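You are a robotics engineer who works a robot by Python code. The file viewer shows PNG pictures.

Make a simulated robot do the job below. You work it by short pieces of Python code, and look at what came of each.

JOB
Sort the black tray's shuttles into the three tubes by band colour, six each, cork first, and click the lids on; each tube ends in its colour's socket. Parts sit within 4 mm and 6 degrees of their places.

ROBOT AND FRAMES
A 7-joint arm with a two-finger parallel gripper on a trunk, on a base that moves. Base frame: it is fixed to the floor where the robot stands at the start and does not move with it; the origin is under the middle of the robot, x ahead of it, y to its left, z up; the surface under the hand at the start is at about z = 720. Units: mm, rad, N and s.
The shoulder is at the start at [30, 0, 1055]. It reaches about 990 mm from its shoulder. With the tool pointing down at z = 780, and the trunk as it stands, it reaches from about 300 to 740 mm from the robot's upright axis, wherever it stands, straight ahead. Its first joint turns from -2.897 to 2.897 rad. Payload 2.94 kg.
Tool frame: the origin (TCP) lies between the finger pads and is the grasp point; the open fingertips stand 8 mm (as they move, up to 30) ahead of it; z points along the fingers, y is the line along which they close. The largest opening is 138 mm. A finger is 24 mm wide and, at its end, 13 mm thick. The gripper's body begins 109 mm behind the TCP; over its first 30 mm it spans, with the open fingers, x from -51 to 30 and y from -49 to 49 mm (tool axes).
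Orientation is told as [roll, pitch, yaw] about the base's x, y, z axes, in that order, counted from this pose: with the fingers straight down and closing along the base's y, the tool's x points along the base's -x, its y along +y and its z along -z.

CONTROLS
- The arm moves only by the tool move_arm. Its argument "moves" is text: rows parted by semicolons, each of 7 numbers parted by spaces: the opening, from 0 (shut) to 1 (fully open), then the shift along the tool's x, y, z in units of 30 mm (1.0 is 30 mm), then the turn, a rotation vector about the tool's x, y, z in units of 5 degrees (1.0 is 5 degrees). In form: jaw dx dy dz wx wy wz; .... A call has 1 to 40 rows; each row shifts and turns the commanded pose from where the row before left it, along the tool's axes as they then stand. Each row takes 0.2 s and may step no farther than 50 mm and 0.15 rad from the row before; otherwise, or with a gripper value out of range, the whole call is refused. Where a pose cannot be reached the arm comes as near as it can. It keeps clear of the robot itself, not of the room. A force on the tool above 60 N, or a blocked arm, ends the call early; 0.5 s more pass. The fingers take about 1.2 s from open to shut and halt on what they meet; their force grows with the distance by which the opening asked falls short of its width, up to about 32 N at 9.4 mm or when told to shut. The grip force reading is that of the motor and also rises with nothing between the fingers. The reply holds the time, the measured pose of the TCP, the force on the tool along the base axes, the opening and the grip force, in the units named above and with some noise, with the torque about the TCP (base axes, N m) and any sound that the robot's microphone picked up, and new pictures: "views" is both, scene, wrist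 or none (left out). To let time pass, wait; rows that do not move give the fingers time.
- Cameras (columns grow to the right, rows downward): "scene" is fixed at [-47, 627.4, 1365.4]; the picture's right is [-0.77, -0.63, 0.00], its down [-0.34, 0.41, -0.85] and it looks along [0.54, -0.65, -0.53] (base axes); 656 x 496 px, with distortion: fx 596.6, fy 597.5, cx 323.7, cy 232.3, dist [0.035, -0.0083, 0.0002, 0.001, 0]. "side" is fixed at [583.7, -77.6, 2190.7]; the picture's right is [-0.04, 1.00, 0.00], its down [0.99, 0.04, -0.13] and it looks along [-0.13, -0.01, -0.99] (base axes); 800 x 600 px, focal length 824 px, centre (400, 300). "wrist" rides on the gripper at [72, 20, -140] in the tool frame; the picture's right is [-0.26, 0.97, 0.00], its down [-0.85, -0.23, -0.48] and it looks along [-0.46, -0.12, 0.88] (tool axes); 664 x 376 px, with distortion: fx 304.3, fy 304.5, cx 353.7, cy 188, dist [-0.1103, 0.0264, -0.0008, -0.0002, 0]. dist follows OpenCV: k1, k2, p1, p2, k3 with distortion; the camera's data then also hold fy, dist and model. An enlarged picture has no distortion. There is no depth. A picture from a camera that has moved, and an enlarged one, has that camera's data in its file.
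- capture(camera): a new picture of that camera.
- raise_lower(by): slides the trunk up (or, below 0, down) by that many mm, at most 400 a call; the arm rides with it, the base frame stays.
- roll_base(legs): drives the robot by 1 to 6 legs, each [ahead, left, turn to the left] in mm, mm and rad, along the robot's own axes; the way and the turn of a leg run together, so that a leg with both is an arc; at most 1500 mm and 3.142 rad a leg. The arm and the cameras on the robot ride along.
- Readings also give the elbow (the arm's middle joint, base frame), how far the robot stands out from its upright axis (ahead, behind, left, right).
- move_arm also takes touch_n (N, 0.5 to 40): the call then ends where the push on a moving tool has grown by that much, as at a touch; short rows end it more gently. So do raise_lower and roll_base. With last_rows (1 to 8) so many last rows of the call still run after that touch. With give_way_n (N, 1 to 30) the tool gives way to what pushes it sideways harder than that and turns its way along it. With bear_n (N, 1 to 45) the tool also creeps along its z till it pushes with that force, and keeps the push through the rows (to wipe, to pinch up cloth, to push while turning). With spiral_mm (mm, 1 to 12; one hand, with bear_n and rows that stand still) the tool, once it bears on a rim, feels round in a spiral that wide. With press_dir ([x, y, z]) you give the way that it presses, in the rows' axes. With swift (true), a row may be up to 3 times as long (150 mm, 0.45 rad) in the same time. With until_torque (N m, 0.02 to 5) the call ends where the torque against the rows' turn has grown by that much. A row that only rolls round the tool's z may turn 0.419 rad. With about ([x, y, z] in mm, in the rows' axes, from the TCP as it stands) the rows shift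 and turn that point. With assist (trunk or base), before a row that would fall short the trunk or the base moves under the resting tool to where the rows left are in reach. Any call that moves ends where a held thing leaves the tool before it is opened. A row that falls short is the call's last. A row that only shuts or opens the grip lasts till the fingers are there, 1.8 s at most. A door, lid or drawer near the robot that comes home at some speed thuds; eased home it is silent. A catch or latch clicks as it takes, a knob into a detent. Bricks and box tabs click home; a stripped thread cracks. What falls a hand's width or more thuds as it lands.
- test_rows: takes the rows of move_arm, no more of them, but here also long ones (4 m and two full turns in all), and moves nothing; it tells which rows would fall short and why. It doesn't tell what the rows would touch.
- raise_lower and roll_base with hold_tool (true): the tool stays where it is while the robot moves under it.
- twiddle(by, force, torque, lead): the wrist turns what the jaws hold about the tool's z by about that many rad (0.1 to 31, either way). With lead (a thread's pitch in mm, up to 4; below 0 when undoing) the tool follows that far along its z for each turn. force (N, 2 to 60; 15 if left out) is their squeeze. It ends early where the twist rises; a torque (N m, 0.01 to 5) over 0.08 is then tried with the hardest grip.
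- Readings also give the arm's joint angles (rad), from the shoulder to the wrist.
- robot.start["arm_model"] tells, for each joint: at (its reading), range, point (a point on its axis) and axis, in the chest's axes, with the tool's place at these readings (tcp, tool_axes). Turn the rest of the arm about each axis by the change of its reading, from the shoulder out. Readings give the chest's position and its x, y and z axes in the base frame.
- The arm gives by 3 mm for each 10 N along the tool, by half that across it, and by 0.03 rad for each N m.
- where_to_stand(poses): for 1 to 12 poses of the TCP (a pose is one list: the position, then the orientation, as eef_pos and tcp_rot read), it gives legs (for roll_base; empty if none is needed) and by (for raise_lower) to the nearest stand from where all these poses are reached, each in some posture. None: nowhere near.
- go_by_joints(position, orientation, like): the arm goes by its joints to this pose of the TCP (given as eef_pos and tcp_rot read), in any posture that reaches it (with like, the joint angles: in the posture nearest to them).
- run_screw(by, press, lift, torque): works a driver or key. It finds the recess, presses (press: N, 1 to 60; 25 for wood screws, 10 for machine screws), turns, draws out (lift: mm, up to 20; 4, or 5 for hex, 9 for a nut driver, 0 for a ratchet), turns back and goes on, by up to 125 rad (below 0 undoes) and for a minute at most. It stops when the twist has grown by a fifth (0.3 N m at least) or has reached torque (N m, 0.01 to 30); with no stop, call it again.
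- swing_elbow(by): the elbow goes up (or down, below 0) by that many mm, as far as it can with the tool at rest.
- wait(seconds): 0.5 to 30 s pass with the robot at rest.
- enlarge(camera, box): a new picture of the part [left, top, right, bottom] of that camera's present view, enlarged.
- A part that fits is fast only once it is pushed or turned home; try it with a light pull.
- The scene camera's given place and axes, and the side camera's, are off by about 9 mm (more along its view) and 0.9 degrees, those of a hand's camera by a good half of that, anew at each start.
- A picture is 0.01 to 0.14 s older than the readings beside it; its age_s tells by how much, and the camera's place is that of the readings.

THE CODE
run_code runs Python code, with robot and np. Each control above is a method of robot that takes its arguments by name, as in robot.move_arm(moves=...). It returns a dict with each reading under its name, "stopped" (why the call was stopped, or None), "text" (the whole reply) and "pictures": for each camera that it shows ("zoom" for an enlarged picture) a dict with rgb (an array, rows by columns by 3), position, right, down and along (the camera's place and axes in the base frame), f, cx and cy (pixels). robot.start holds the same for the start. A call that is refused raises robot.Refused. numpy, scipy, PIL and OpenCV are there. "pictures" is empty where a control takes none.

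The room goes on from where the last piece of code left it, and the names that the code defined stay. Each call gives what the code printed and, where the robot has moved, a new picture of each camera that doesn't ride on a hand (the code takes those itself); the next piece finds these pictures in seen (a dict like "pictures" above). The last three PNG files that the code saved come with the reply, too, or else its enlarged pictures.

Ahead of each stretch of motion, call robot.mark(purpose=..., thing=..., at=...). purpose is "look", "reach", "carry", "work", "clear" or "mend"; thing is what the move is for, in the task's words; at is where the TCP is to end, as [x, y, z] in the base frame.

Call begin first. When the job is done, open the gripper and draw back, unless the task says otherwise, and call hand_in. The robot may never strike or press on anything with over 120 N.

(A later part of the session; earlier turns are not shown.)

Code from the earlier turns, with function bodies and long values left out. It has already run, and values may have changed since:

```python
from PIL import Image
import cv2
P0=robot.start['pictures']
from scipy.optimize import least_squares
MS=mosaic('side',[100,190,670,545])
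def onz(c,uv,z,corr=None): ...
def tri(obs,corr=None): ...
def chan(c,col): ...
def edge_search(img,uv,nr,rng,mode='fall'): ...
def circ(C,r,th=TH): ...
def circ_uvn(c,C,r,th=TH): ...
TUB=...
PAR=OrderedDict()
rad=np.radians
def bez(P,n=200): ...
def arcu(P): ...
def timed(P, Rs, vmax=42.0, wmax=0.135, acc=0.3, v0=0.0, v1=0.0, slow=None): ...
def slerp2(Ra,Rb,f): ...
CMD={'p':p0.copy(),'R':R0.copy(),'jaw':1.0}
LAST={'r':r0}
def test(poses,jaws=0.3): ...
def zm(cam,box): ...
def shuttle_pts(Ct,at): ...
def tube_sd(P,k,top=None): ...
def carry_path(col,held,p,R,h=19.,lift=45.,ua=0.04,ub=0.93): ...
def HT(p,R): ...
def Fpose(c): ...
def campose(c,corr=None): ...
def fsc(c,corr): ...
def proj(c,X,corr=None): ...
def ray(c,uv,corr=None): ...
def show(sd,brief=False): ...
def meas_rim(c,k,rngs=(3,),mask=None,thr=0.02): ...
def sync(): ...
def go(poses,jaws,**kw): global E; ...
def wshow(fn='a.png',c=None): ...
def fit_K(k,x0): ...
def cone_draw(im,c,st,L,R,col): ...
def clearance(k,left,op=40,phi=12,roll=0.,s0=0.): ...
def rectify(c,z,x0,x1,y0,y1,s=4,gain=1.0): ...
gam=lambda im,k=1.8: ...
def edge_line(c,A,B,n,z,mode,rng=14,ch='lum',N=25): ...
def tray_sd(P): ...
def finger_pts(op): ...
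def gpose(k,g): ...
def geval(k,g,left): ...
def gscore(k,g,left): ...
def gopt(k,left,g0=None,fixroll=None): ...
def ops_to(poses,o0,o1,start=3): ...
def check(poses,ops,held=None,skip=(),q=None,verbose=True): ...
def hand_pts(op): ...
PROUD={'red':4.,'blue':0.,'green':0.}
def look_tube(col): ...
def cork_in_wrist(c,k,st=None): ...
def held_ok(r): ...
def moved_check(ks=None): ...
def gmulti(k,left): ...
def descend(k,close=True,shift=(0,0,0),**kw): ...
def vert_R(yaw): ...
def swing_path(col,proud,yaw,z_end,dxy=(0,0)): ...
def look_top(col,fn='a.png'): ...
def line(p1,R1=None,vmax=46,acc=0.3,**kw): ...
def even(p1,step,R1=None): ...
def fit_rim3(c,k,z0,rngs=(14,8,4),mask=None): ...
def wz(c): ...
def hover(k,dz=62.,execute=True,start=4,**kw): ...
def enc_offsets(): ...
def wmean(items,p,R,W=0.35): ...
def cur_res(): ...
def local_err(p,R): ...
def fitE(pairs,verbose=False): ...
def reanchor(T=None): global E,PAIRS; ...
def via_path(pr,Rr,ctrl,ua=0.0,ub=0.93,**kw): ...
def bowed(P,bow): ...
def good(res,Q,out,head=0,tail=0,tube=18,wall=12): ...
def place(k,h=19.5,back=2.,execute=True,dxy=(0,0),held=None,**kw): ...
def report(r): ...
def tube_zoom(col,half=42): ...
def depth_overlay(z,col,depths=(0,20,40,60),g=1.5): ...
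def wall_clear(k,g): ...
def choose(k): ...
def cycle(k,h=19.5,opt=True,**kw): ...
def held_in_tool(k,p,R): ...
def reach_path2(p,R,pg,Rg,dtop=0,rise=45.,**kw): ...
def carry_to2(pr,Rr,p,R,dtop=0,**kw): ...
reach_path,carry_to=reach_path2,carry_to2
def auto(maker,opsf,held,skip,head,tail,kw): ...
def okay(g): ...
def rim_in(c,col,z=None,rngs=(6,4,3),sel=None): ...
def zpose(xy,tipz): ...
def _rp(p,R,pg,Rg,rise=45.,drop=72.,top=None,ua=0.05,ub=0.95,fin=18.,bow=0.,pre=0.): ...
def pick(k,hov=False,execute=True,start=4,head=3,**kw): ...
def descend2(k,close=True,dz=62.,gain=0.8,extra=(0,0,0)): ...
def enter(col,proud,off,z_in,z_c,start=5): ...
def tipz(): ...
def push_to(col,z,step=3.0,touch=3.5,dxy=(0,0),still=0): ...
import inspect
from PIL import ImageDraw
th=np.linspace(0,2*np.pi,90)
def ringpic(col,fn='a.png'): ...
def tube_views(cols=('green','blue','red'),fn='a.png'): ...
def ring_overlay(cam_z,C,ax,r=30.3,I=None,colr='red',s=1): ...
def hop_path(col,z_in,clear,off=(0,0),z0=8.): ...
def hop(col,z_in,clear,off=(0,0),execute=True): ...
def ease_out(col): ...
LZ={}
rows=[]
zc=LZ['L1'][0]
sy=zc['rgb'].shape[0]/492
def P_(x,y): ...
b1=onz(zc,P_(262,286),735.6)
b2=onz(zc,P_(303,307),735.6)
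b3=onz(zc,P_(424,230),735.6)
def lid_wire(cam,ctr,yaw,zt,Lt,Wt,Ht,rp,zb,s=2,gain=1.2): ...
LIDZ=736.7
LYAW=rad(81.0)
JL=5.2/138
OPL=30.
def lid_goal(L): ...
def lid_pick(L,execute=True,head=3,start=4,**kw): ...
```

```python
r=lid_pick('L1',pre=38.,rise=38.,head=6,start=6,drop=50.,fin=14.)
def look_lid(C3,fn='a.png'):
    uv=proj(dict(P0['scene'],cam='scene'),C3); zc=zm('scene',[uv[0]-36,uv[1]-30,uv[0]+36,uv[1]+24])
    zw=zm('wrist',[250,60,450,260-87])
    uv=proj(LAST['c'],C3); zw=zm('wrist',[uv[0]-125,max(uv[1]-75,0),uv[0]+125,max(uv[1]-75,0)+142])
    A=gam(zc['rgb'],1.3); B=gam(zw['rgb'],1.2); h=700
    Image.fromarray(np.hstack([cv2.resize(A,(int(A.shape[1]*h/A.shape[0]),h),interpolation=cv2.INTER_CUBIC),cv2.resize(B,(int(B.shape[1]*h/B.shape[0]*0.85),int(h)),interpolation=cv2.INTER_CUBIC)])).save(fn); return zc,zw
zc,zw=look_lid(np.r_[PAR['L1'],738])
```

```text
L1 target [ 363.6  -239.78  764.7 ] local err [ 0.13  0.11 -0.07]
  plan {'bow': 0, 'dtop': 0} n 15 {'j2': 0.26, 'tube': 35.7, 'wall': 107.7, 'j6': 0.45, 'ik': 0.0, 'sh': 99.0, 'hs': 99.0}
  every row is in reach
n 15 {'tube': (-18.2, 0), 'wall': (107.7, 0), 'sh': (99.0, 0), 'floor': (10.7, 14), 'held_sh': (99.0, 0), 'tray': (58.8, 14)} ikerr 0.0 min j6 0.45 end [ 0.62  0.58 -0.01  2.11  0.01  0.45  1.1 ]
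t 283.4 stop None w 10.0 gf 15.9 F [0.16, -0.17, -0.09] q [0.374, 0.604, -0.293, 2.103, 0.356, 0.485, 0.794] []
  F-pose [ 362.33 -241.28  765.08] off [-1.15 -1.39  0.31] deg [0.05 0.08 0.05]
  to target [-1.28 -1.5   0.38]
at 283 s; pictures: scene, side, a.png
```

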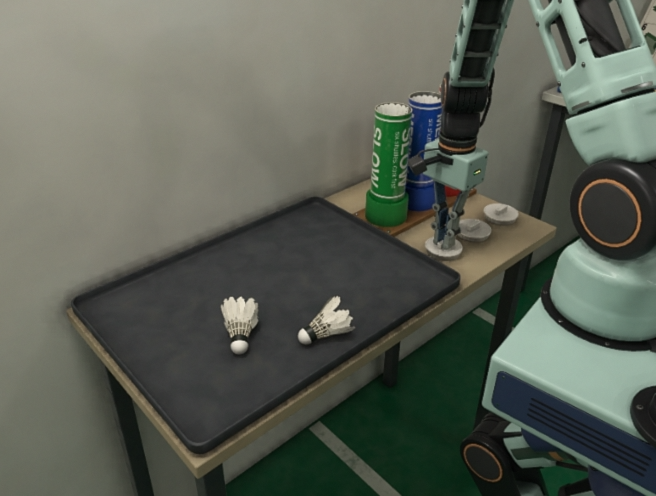

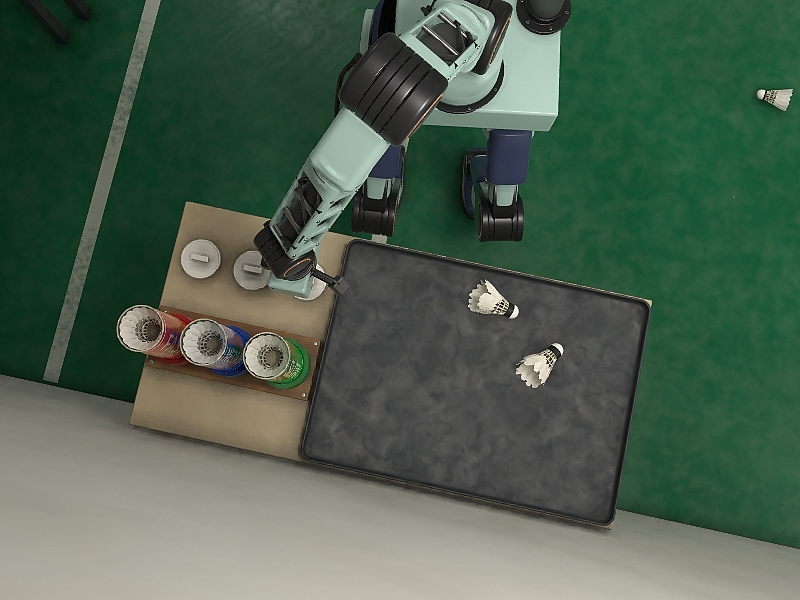

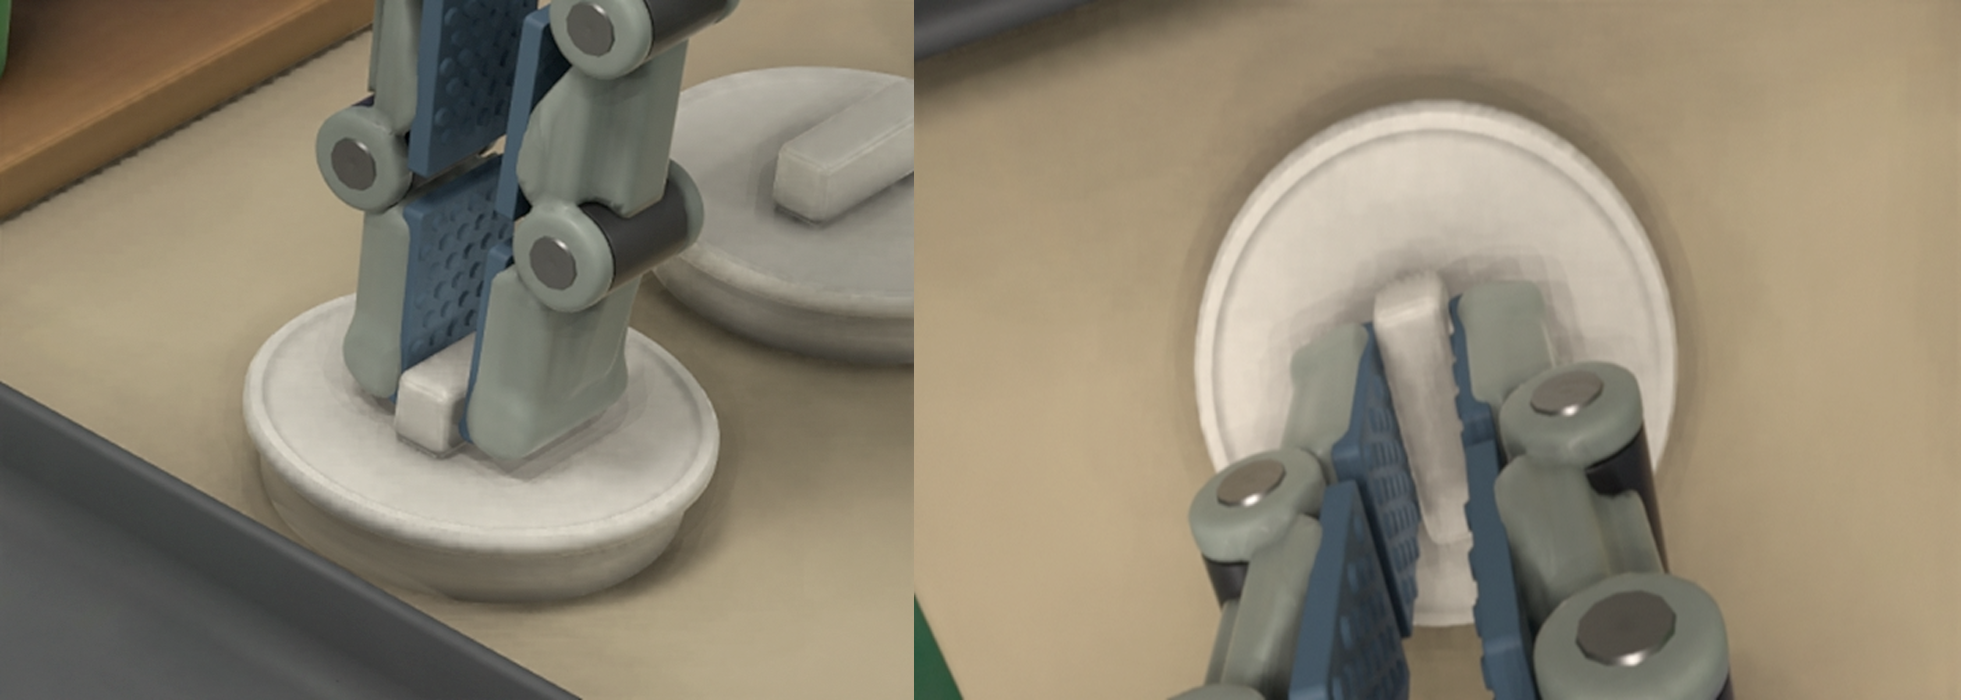

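```python
TV=tube_views()
```

```text
green side [0.36 0.35] 28 0.57 scene [-0.08  0.21] 33 0.47
blue side [0.07 0.44] 26 0.46 scene [-0.39 -0.13] 30 0.35
red side [-0.16  0.2 ] 28 0.59 scene [ 0.9  -1.86] 4 0.35
at 283 s; pictures: a.png
```

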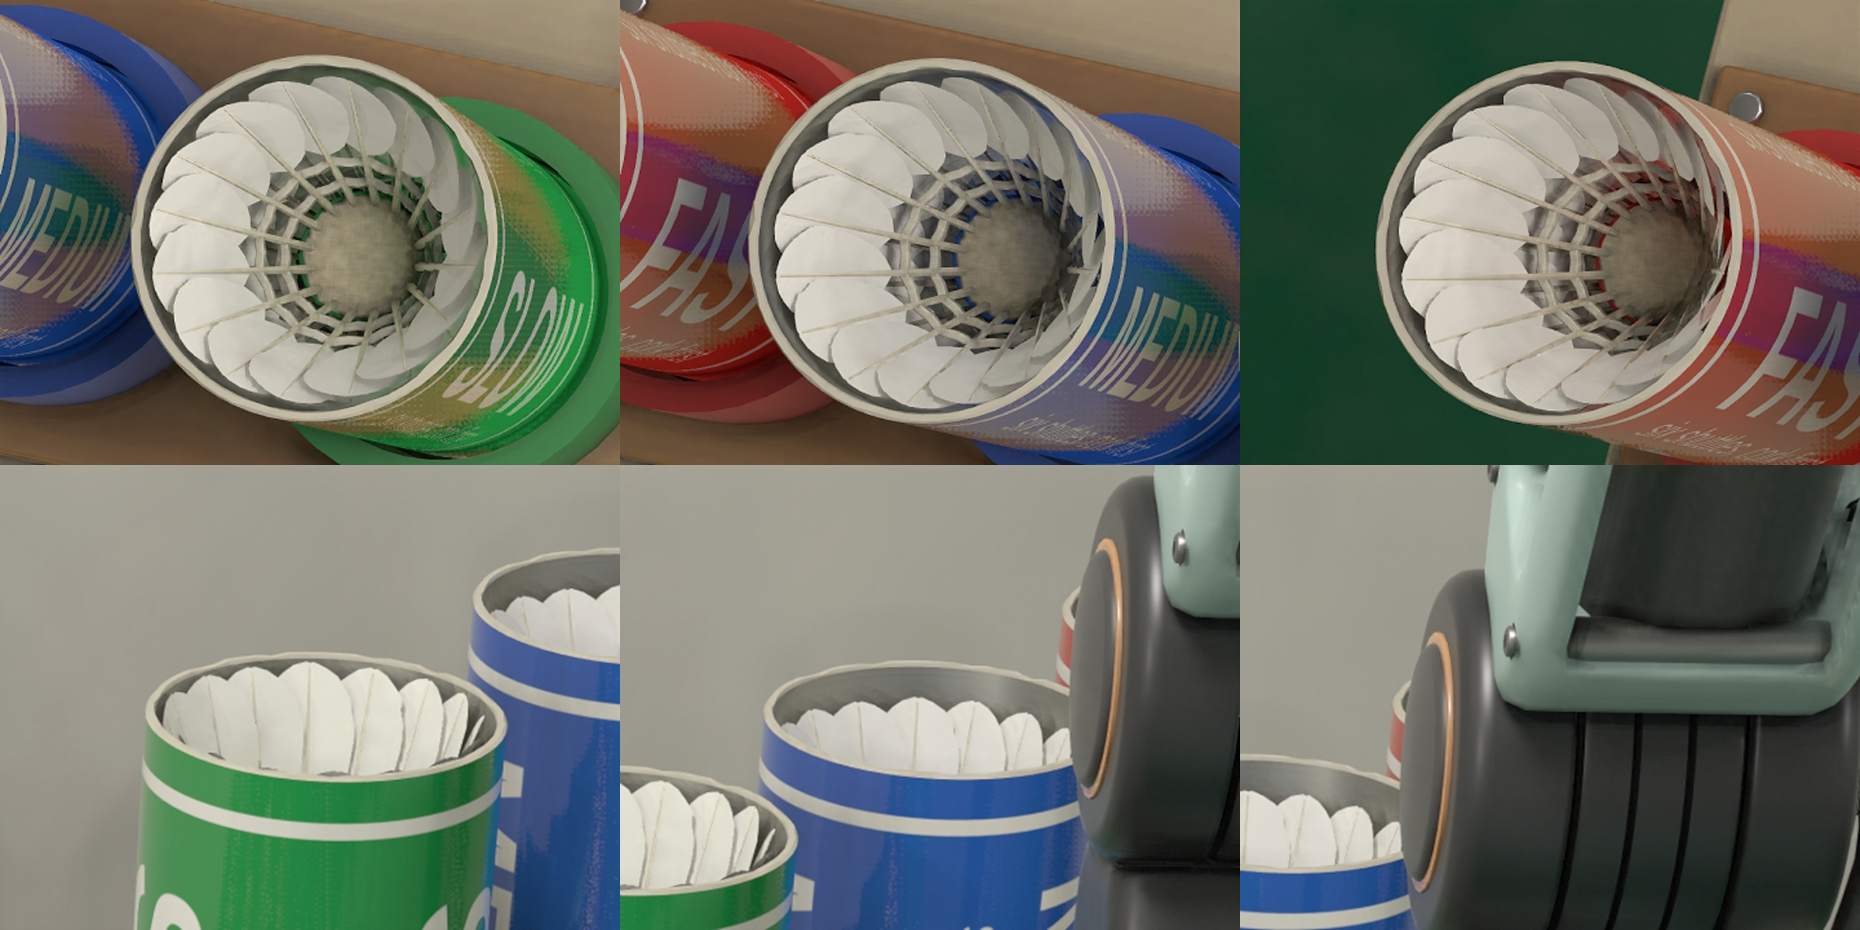

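```python
def sil_fit(c,C,r,mode='fall',ch='min',rngs=(12,6,3),mask=None,freez=False,thr=0.012,thh=None):
    thh=np.linspace(0,2*np.pi,120,endpoint=False) if thh is None else thh
    x=np.array(C,float)
    for rng in rngs:
        uv,nr=circ_uvn(c,x,r,thh); m,g,ok=edge_search(chan(c,ch),uv,nr,rng,mode); ok&=g>thr
        if mask is not None: ok&=mask(m)
        f=lambda v: np.r_[((proj(c,circ(v,r,thh))-m)*nr).sum(1)[ok],(v[2]-C[2])*(0.01 if freez else 30)]
        x=least_squares(f,x,loss='cauchy',f_scale=0.6).x
    res=((proj(c,circ(x,r,thh))-m)*nr).sum(1); ok&=np.abs(res)<1.5
    return x,int(ok.sum()),float(np.sqrt(np.mean(res[ok]**2))),m,ok
def dots(c,sets,s=1.5,g=1.2):
    I=Image.fromarray(cv2.resize(gam(c['rgb'],g),None,fx=s,fy=s,interpolation=cv2.INTER_CUBIC)); d=ImageDraw.Draw(I)
    for m,colr in sets:
        for u in (m+0.5)*s-0.5: d.ellipse([u[0]-1.5,u[1]-1.5,u[0]+1.5,u[1]+1.5],fill=colr)
    return np.array(I)
C3=np.r_[PAR['L1'],735.57]
xw,n,e,mw,okw=sil_fit(zw,C3,35.39); print('wrist',xw,n,e)
xw2,n,e,_,_=sil_fit(zw,C3,35.39,freez=True); print('wrist free z',xw2,n,e)
xs,n,e,ms,oks=sil_fit(zc,C3,35.39,mode='abs'); print('scene',xs,n,e)
F=LAST['F']; print('in tool',F[:3,:3].T@(xw-F[:3,3]),F[:3,:3].T@(xw2-F[:3,3]),'scene-CMD',CMD['R'].T@(xs-CMD['p']),CMD['p'])
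Image.fromarray(dots(zw,[(mw[okw],'red')])).save('a.png'); Image.fromarray(dots(zc,[(ms[oks],'red')])).save('b.png')
```

```text
wrist [ 362.09 -241.75  735.57] 74 0.3992671068673259
wrist free z [ 362.09 -241.74  735.61] 73 0.36231947327122904
scene [ 361.91 -239.73  735.57] 74 0.7321082346066494
in tool [-0.52 -0.12 29.51] [-0.51 -0.12 29.47] scene-CMD [ 0.06 -1.47 29.26] [ 363.36 -240.02  764.83]
at 283 s; pictures: a.png, b.png
```

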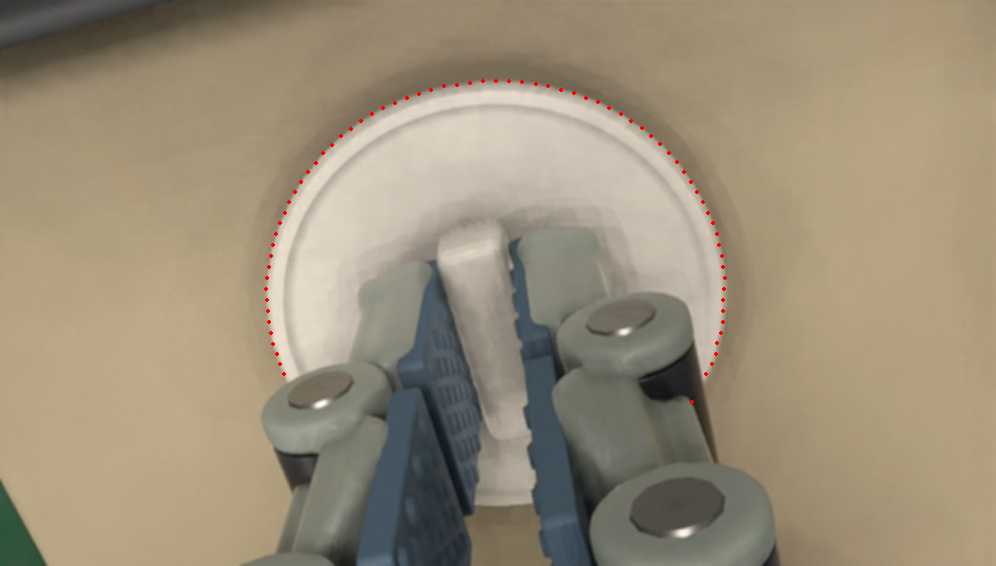

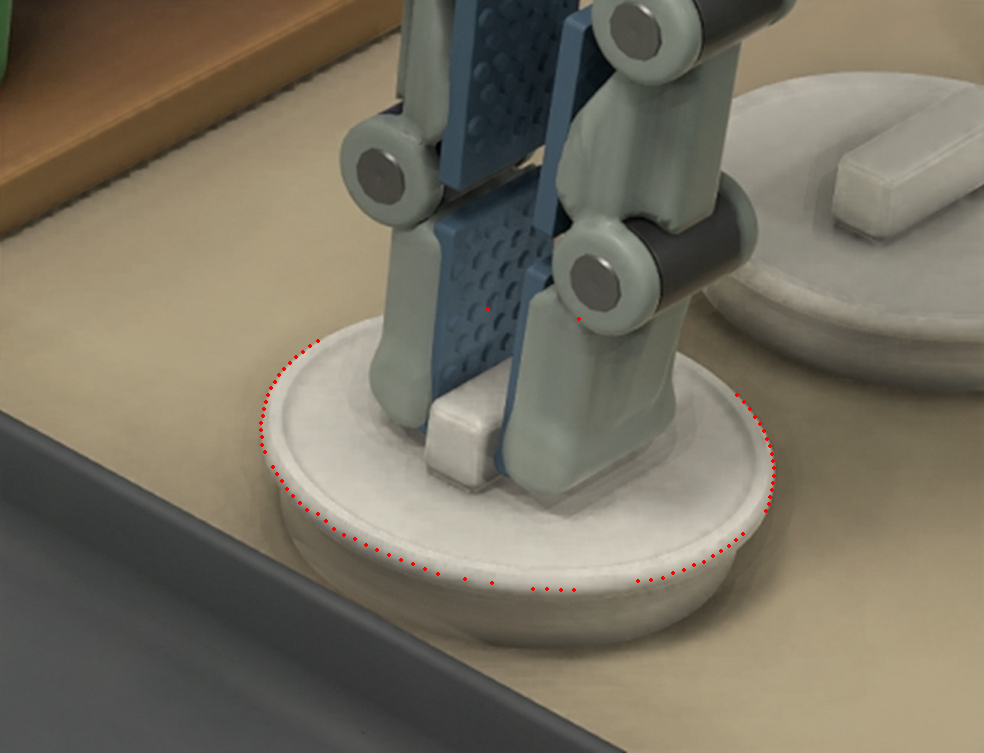

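```python
def lid_pts(o):
    t=np.linspace(0,2*np.pi,24,endpoint=False); c_=np.c_[np.cos(t),np.sin(t)]
    return np.vstack([np.c_[o[:2]+35.4*c_,np.full(24,o[2])],np.c_[o[:2]+32*c_,np.full(24,o[2]+11.8)],np.c_[o[:2]+16*c_,np.full(24,o[2]+11.8)]])
def lid_carry_path(col,o,gap=10.,top=26.,lean=0.12,Rg=None):
    p=CMD['p'].copy(); Rv=CMD['R'] if Rg is None else Rg
    t=np.r_[PAR[col],PAR['tz'][0]+gap]-Rv@(o+[0,0,11.8]); t=t-local_err(t,Rv); D=t[:2]-p[:2]; a=p+[0,0,14]; H=t[2]+top
    P=np.vstack([np.linspace(p,a,8)[:-1],bez([a,a+[0,0,120],np.r_[p[:2]+D*lean,H-10],np.r_[p[:2]+D*(lean+0.1),H+22],np.r_[p[:2]+D*0.75,H+14],np.r_[t[:2],t[2]+24],t])])
    return timed(P,slerp2(CMD['R'],Rv,arcu(P)),vmax=40,acc=0.25)
def lid_carry(col,o,execute=True,**kw):
    poses=lid_carry_path(col,o,**kw); res,Q,out=check(poses,10); tt=test(poses); print(tt); LP=lid_pts(o); cl=[]
    prev=CMD['p']
    for (p,R),q,t_ in zip(poses,Q,out['tube']):
        X=np.vstack([LP@R.T+p,LP@R.T+(p+prev)/2]); prev=p; cl.append(min(tube_sd(X,k,PAR['tz'][0]+PROUD[k]).min() for k in TUB))
        if not execute: print(p.round(),'lid',round(cl[-1]),'hand',round(t_),q[:7].round(2))
    print('lid clearance',np.round(cl),'j2',Q[:,1].min().round(2))
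    if not execute: return poses
    assert tt=='every row is in reach' and min(cl[:-3])>14 and Q[:,1].min()>0.14
    robot.mark(purpose='carry',thing='lid onto the %s tube'%col,at=(poses[-1][0]-[0,0,20]).round().tolist())
    return go(poses+[poses[-1]],JL)
OL=np.array([-0.5,-0.1,29.4])
ps=lid_carry('green',OL,execute=False)
```

```text
n 14 {'tube': (23.3, 13), 'wall': (109.5, 13), 'sh': (99.0, 4), 'floor': (13.2, 0), 'held_sh': (99.0, 0), 'tray': (68.6, 0)} ikerr 0.0 min j6 0.47 end [ 0.51  0.5   0.01  1.35 -0.    1.29  1.23]
every row is in reach
[ 363. -240.  770.] lid 72 hand 53 [ 0.56  0.57 -0.07  2.11  0.08  0.47  1.03]
[ 363. -240.  784.] lid 72 hand 54 [ 0.6   0.53 -0.03  2.11  0.03  0.5   1.07]
[ 364. -240.  808.] lid 71 hand 59 [ 0.6   0.48 -0.03  2.1   0.02  0.56  1.08]
[ 365. -240.  842.] lid 71 hand 63 [ 0.6   0.4  -0.02  2.09  0.01  0.65  1.09]
[ 368. -241.  881.] lid 75 hand 62 [ 0.6   0.33 -0.02  2.05  0.01  0.76  1.1 ]
[ 373. -241.  920.] lid 70 hand 70 [ 0.6   0.27 -0.01  2.    0.    0.87  1.11]
[ 380. -243.  959.] lid 63 hand 70 [ 0.6   0.23 -0.01  1.93  0.    0.98  1.12]
[ 392. -245.  996.] lid 50 hand 67 [ 0.59  0.22 -0.    1.83  0.    1.09  1.13]
[ 414. -248. 1029.] lid 37 hand 57 [ 0.58  0.24  0.    1.71 -0.    1.2   1.15]
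[ 448. -253. 1046.] lid 32 hand 51 [ 0.55  0.31  0.01  1.55 -0.    1.28  1.19]
[ 481. -258. 1045.] lid 35 hand 50 [ 0.53  0.4   0.01  1.43 -0.01  1.31  1.21]
[ 502. -262. 1035.] lid 25 hand 40 [ 0.51  0.47  0.01  1.36 -0.01  1.32  1.23]
[ 511. -263. 1023.] lid 14 hand 28 [ 0.51  0.49  0.01  1.35 -0.    1.3   1.23]
[ 511. -263. 1019.] lid 9 hand 23 [ 0.51  0.5   0.01  1.35 -0.    1.29  1.23]
lid clearance [72. 72. 71. 71. 75. 70. 63. 50. 37. 32. 35. 25. 14.  9.] j2 0.22
at 283 s; pictures: scene, side
```

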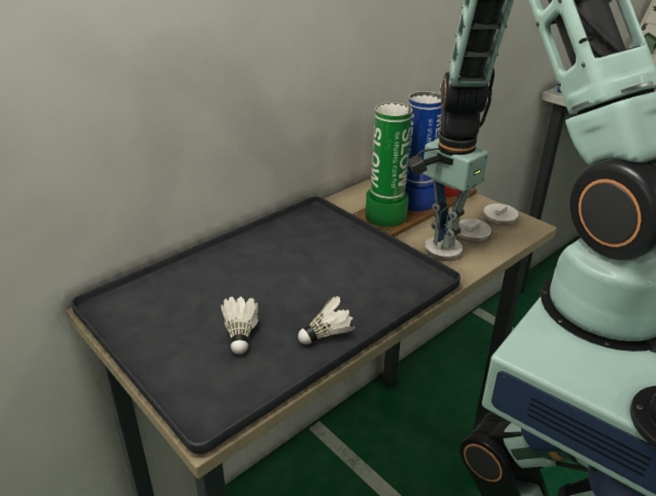

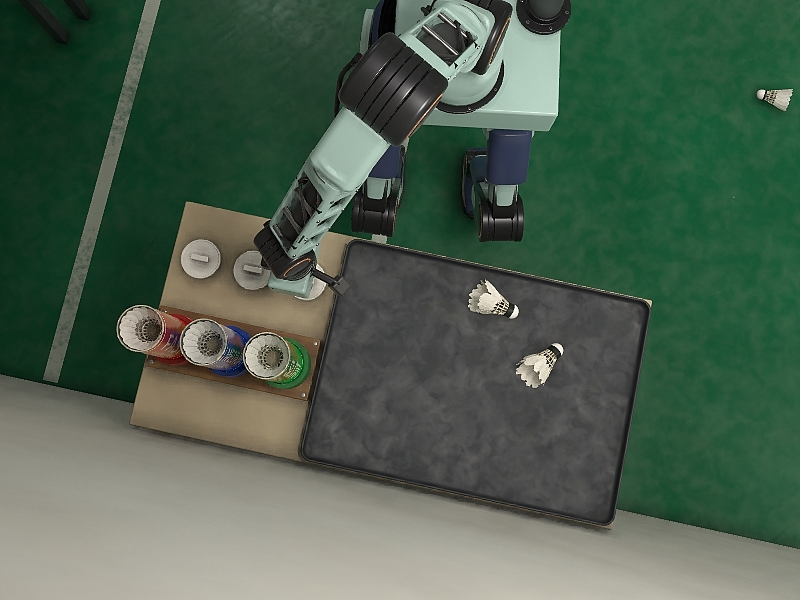

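```python
r=lid_carry('green',OL,top=22.,lean=0.16)
zc,zw=look_lid(np.r_[PAR['green'],982])
```

```text
n 14 {'tube': (23.3, 13), 'wall': (109.5, 13), 'sh': (99.0, 4), 'floor': (13.1, 0), 'held_sh': (99.0, 0), 'tray': (68.6, 0)} ikerr 0.0 min j6 0.47 end [ 0.51  0.5   0.01  1.35 -0.    1.29  1.23]
every row is in reach
lid clearance [72. 72. 71. 70. 74. 68. 60. 48. 33. 27. 34. 25. 13.  9.] j2 0.23
t 286.6 stop None w 10.0 gf 14.6 F [0.4, 0.0, 0.2] q [0.227, 0.532, -0.414, 1.344, 0.211, 1.312, 1.086] []
  F-pose [ 512.61 -263.57 1018.28] off [ 1.17 -0.59 -0.25] deg [0.16 0.11 0.12]
at 287 s; pictures: scene, side, a.png
```

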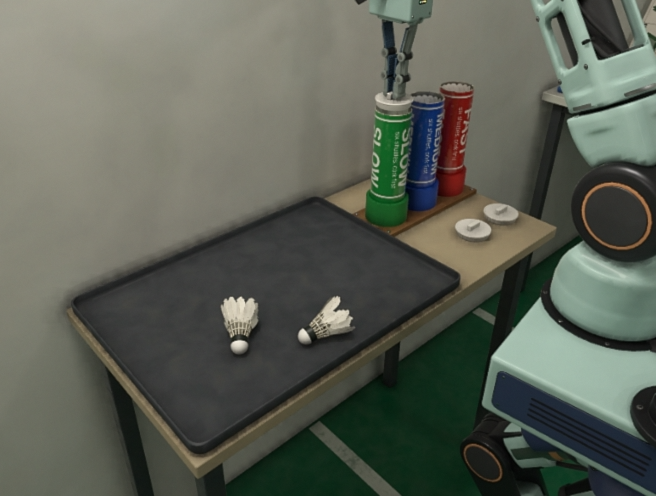

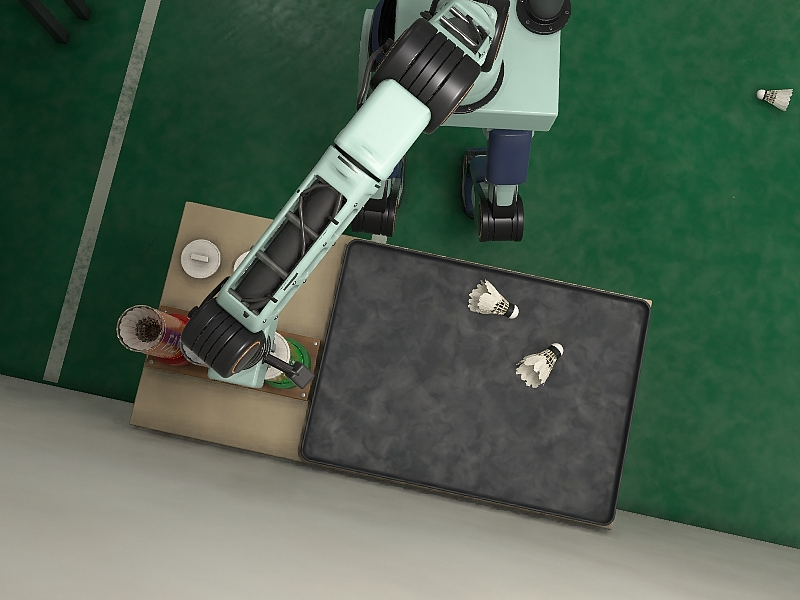

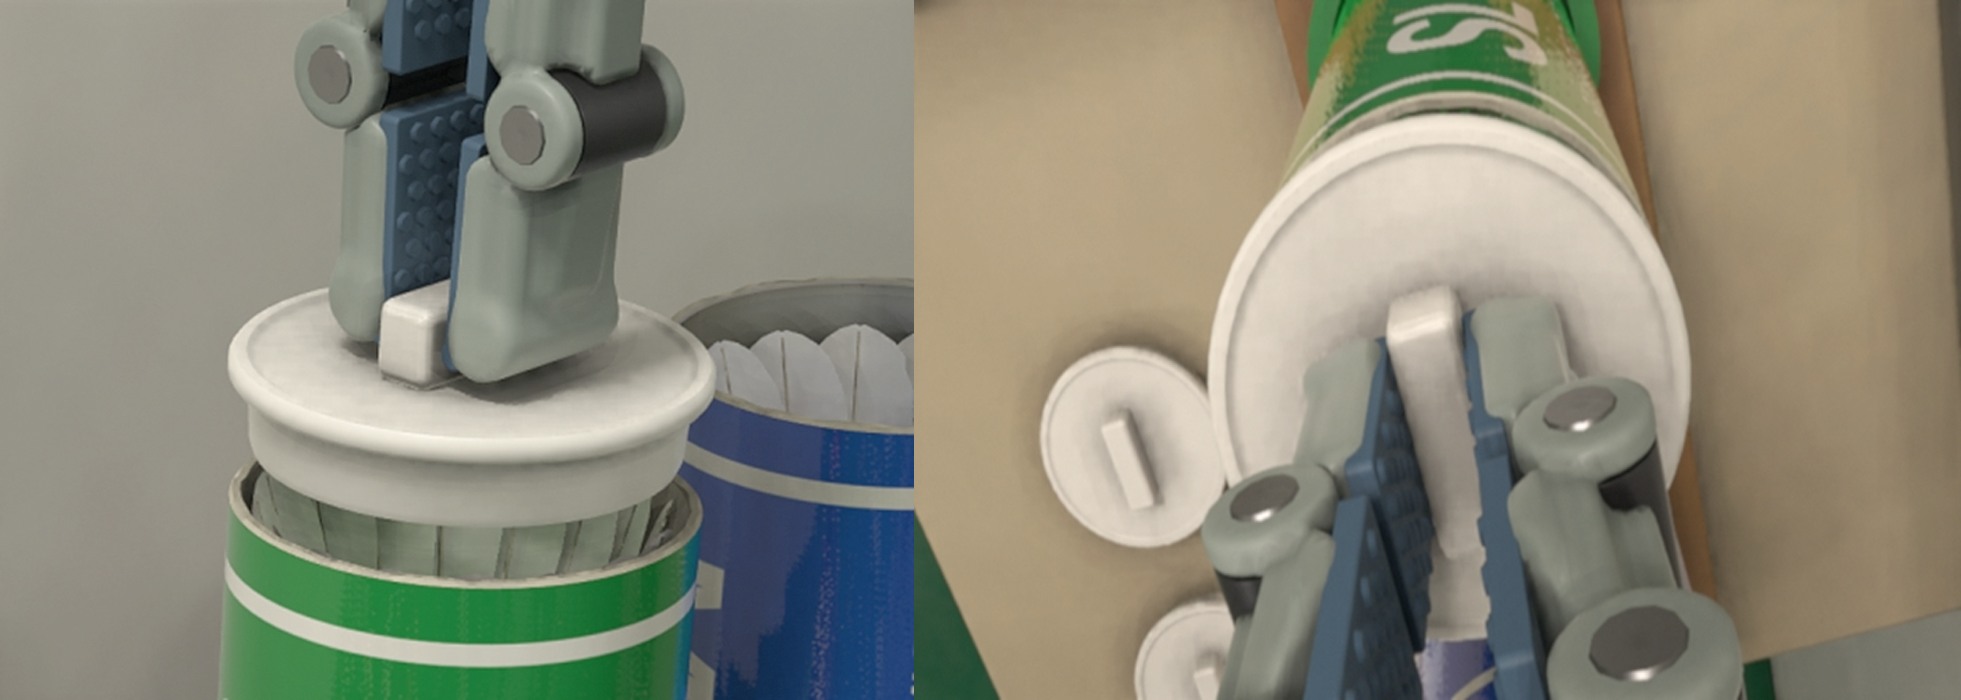

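```python
def side_zoom(col,z=985):
    uv=proj(dict(P0['side'],cam='side'),np.r_[PAR[col],z]); return zm('side',[uv[0]-44,uv[1]-33,uv[0]+44,uv[1]+33])
zs=side_zoom('green')
Cl=CMD['p']+CMD['R']@OL; print('lid by chain',Cl-np.r_[PAR['green'],967.5])
xs,n,e,ms,oks=sil_fit(zc,Cl,35.39,mode='abs',rngs=(8,5,3)); print('scene lid',xs-np.r_[PAR['green'],967.5],n,e)
a=rim_in(zc,'green'); print('scene rim',a[0]-PAR['green'],a[1:3])
xd,n,e,md,okd=sil_fit(zs,Cl,35.39,mode='fall',rngs=(8,5,3),thr=0.03); print('side lid',xd-np.r_[PAR['green'],967.5],n,e)
F=LAST['F']; xw,n,e,mw,okw=sil_fit(zw,F[:3,3]+F[:3,:3]@OL,35.39,mode='abs',rngs=(5,3,3)); print('wrist lid',xw-np.r_[PAR['green'],967.5],n,e,F[:3,:3].T@(xw-F[:3,3]))
Image.fromarray(dots(zs,[(md[okd],'red')])).save('a.png'); Image.fromarray(dots(zc,[(ms[oks],'red'),(a[3][0][a[3][2]],'blue')])).save('b.png')
```

```text
lid by chain [-0.22  0.02 21.57]
scene lid [-3.48  5.24 21.56] 66 0.6036820298966316
scene rim [-0.31 -0.62] (np.int64(21), np.float64(0.1892496731519711))
side lid [-0.59  1.52 21.56] 46 0.5371460777091226
wrist lid [ 0.91 -0.38 21.38] 75 0.47056967120688054 [-0.42 -0.02 29.4 ]
at 287 s; pictures: a.png, b.png
```

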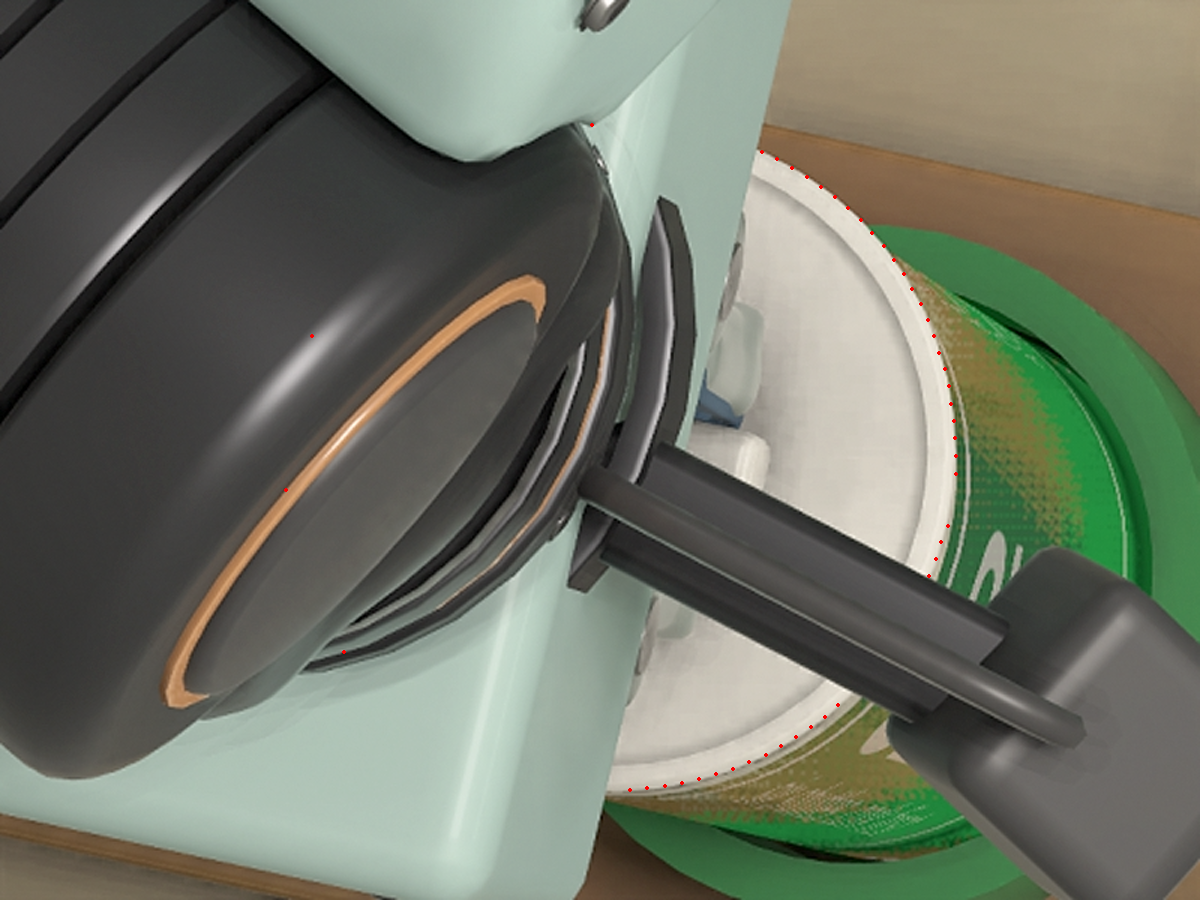

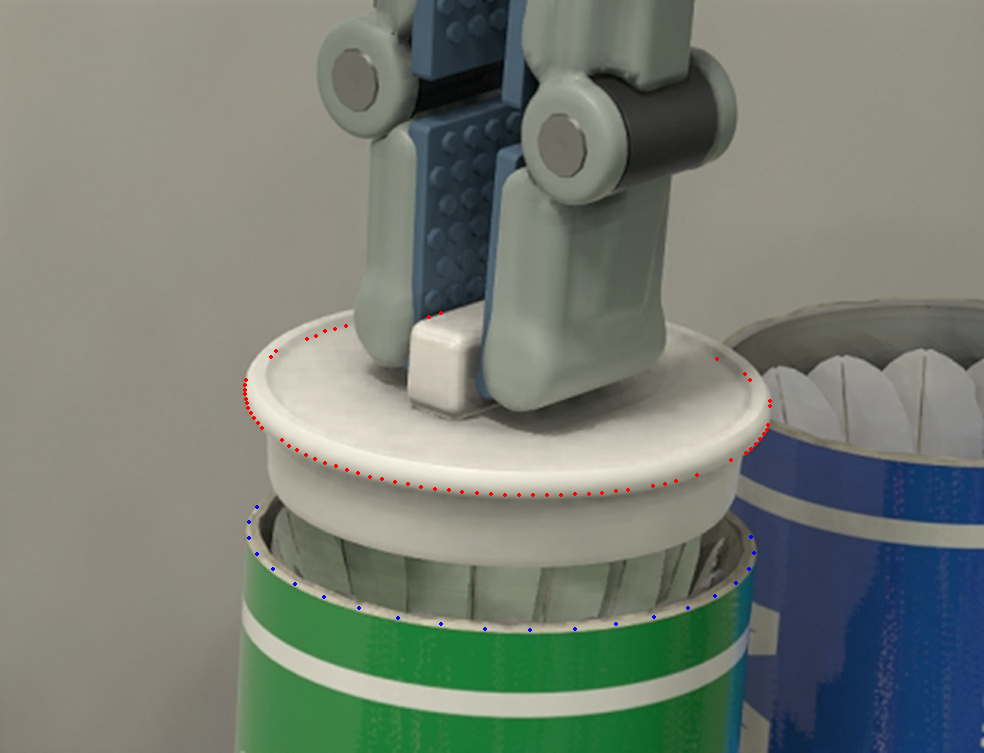

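```python
def lid_z(): return CMD['p'][2]-OL[2]-1.8-PAR['tz'][0]   # flange underside above the rim
def lid_down(col,dxy,zend=-1.5,touch=12,step=3.0):
    p0=CMD['p'].copy(); t=p0+np.r_[dxy,zend-lid_z()]
    poses=even(t,step); poses=[(np.r_[p0[:2]+np.array(dxy)*min(1,(i+1)/2),p[2]],R) for i,(p,R) in enumerate(poses)]
    robot.mark(purpose='work',thing='press the lid into the %s tube'%col,at=t.round().tolist())
    r=go(poses,JL,touch_n=touch)
    if r['stopped']: reanchor()
    print('  flange at',round(lid_z(),1)); return r
print(lid_z())
r=lid_down('green',(0.7,-0.8)); print(r['text'])
zc,zw=look_lid(np.r_[PAR['green'],972])
```

```text
19.741941101353746
t 289.0 stop stopped in row 8: the force on the tool changed by as much as was asked; the commanded pose now lies on the row's line, as far along as the tool got w 10.0 gf 15.5 F [0.1, 0.2, 0.2] q [0.225, 0.541, -0.412, 1.374, 0.213, 1.269, 1.082] []
  F-pose [ 512.66 -265.43 1003.29] off [ 0.45 -1.61  6.07] deg [-0.22 -0.15  0.05]
  flange at 4.4
time: 289.0
eef_pos: [513.6, -263.8, 1004.0]
tcp_rot: [0.001, -0.004, -1.727]
wrist_force: [0.1, 0.2, 0.2]
ft_torque: [0.01, 0.03, 0.0]
gripper_width: 10.0
finger_force: 15.5
joint angles: [0.225, 0.541, -0.412, 1.374, 0.213, 1.269, 1.082]
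elbow: [234.1, -61.5, 1345.3]
joints allow a turn about the tool's z of: [2.443, -4.887]
trunk travel left (down, up): [-275.0, 179.0]
robot x, y, heading: [-5.7, -1.2, 0.001]
stands out: [564.0, 283.0, 283.0, 316.0]
chest position: [-0.4, -0.5, 1054.4]
chest axes: [[1.0, 0.0, 0.0], [0.0, 1.0, 0.0], [0.0, 0.0, 1.0]]
stops so far: 1
stopped in row 8: the force on the tool changed by as much as was asked; the commanded pose now lies on the row's line, as far along as the tool got
at 289 s; pictures: scene, side, a.png
```

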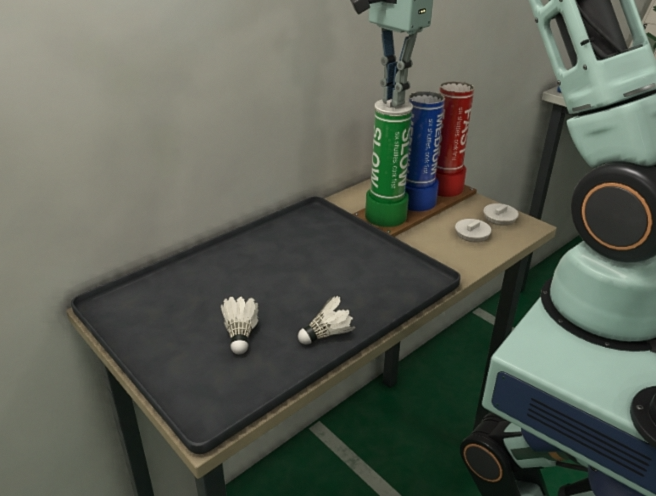

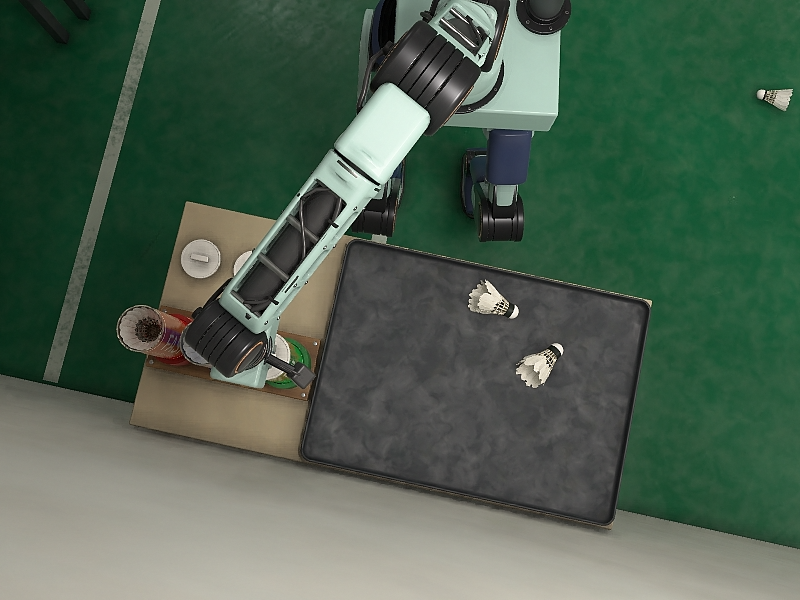

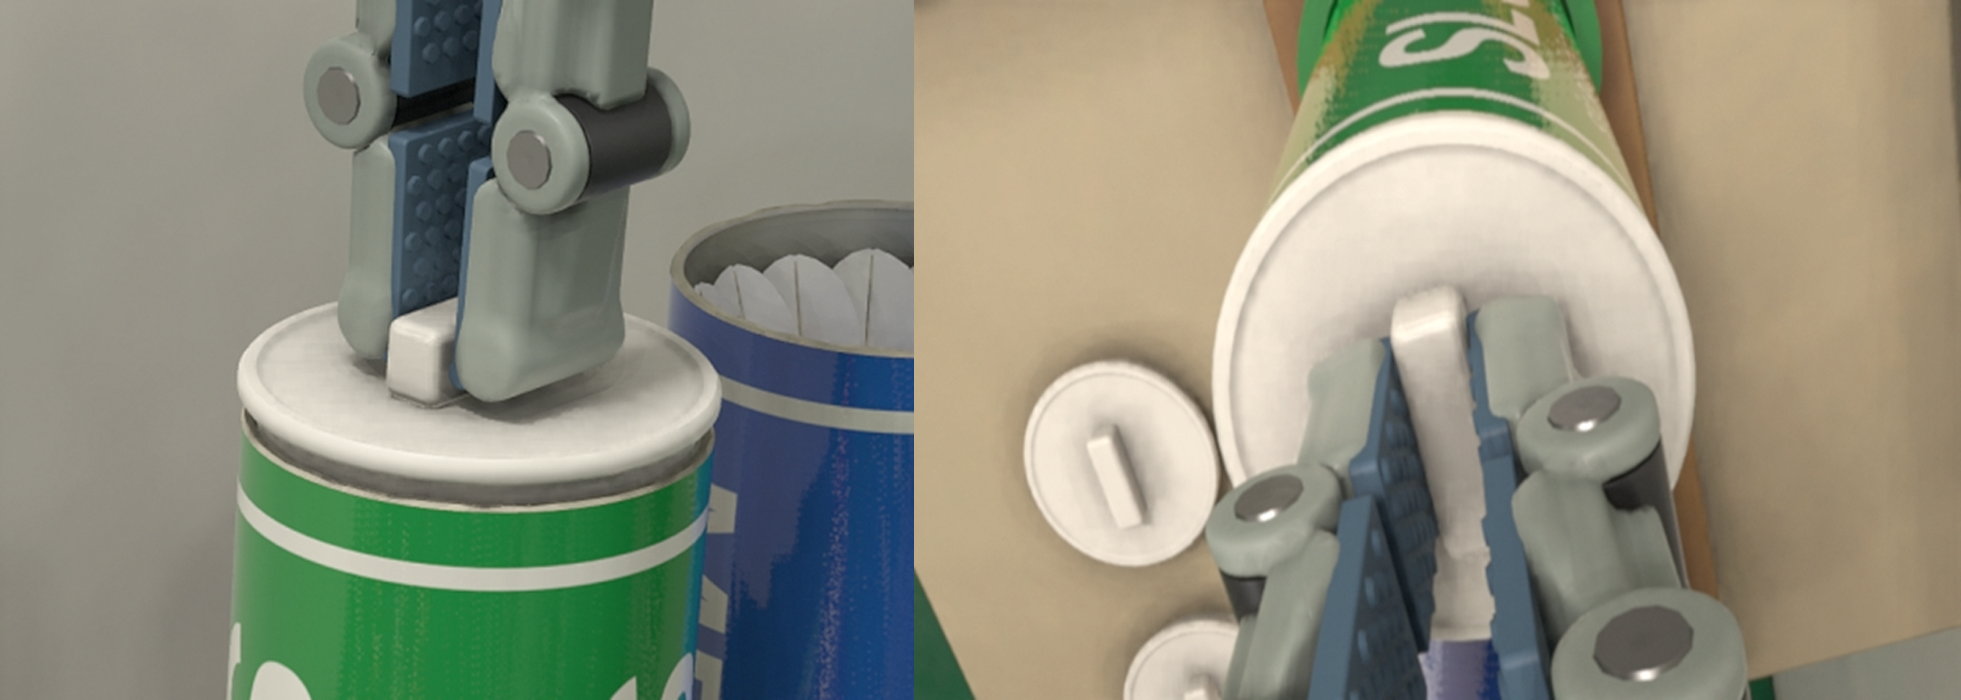

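```python
def lid_press(col,zend=-7.,touch=26,step=2.0,dxy=(0,0)):
    p0=CMD['p'].copy(); t=p0+np.r_[dxy,zend-lid_z()]
    poses=even(t,step)
    robot.mark(purpose='work',thing='click the lid home on the %s tube'%col,at=(p0-[0,0,lid_z()]).round().tolist())
    r=go(poses,JL,touch_n=touch)
    if r['stopped']: reanchor()
    print('  flange at',round(lid_z(),1)); return r
r=lid_press('green'); print(r['text'])
zc,zw=look_lid(np.r_[PAR['green'],972])
```

```text
t 290.4 stop None w 10.0 gf 15.1 F [-0.4, 0.2, 13.3] q [0.227, 0.543, -0.41, 1.382, 0.216, 1.255, 1.079] ['heard: snap']
  F-pose [ 512.22 -264.89 1000.28] off [-0.07  0.44  8.56] deg [ 0.06 -0.28 -0.01]
  flange at -7.0
time: 290.4
eef_pos: [512.8, -264.9, 1000.5]
tcp_rot: [0.005, -0.003, -1.728]
wrist_force: [-0.4, 0.2, 13.3]
ft_torque: [-0.04, 0.04, -0.01]
gripper_width: 10.0
finger_force: 15.1
joint angles: [0.227, 0.543, -0.41, 1.382, 0.216, 1.255, 1.079]
elbow: [235.7, -62.9, 1347.4]
joints allow a turn about the tool's z of: [2.443, -4.887]
trunk travel left (down, up): [-275.0, 179.0]
robot x, y, heading: [-5.7, -1.2, 0.001]
stands out: [564.0, 283.0, 283.0, 316.0]
chest position: [-1.2, -0.1, 1053.5]
chest axes: [[1.0, 0.0, 0.0012], [0.0, 1.0, -0.0006], [-0.0012, 0.0006, 1.0]]
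heard: snap
stops so far: 1
at 290 s; pictures: scene, side, a.png
```

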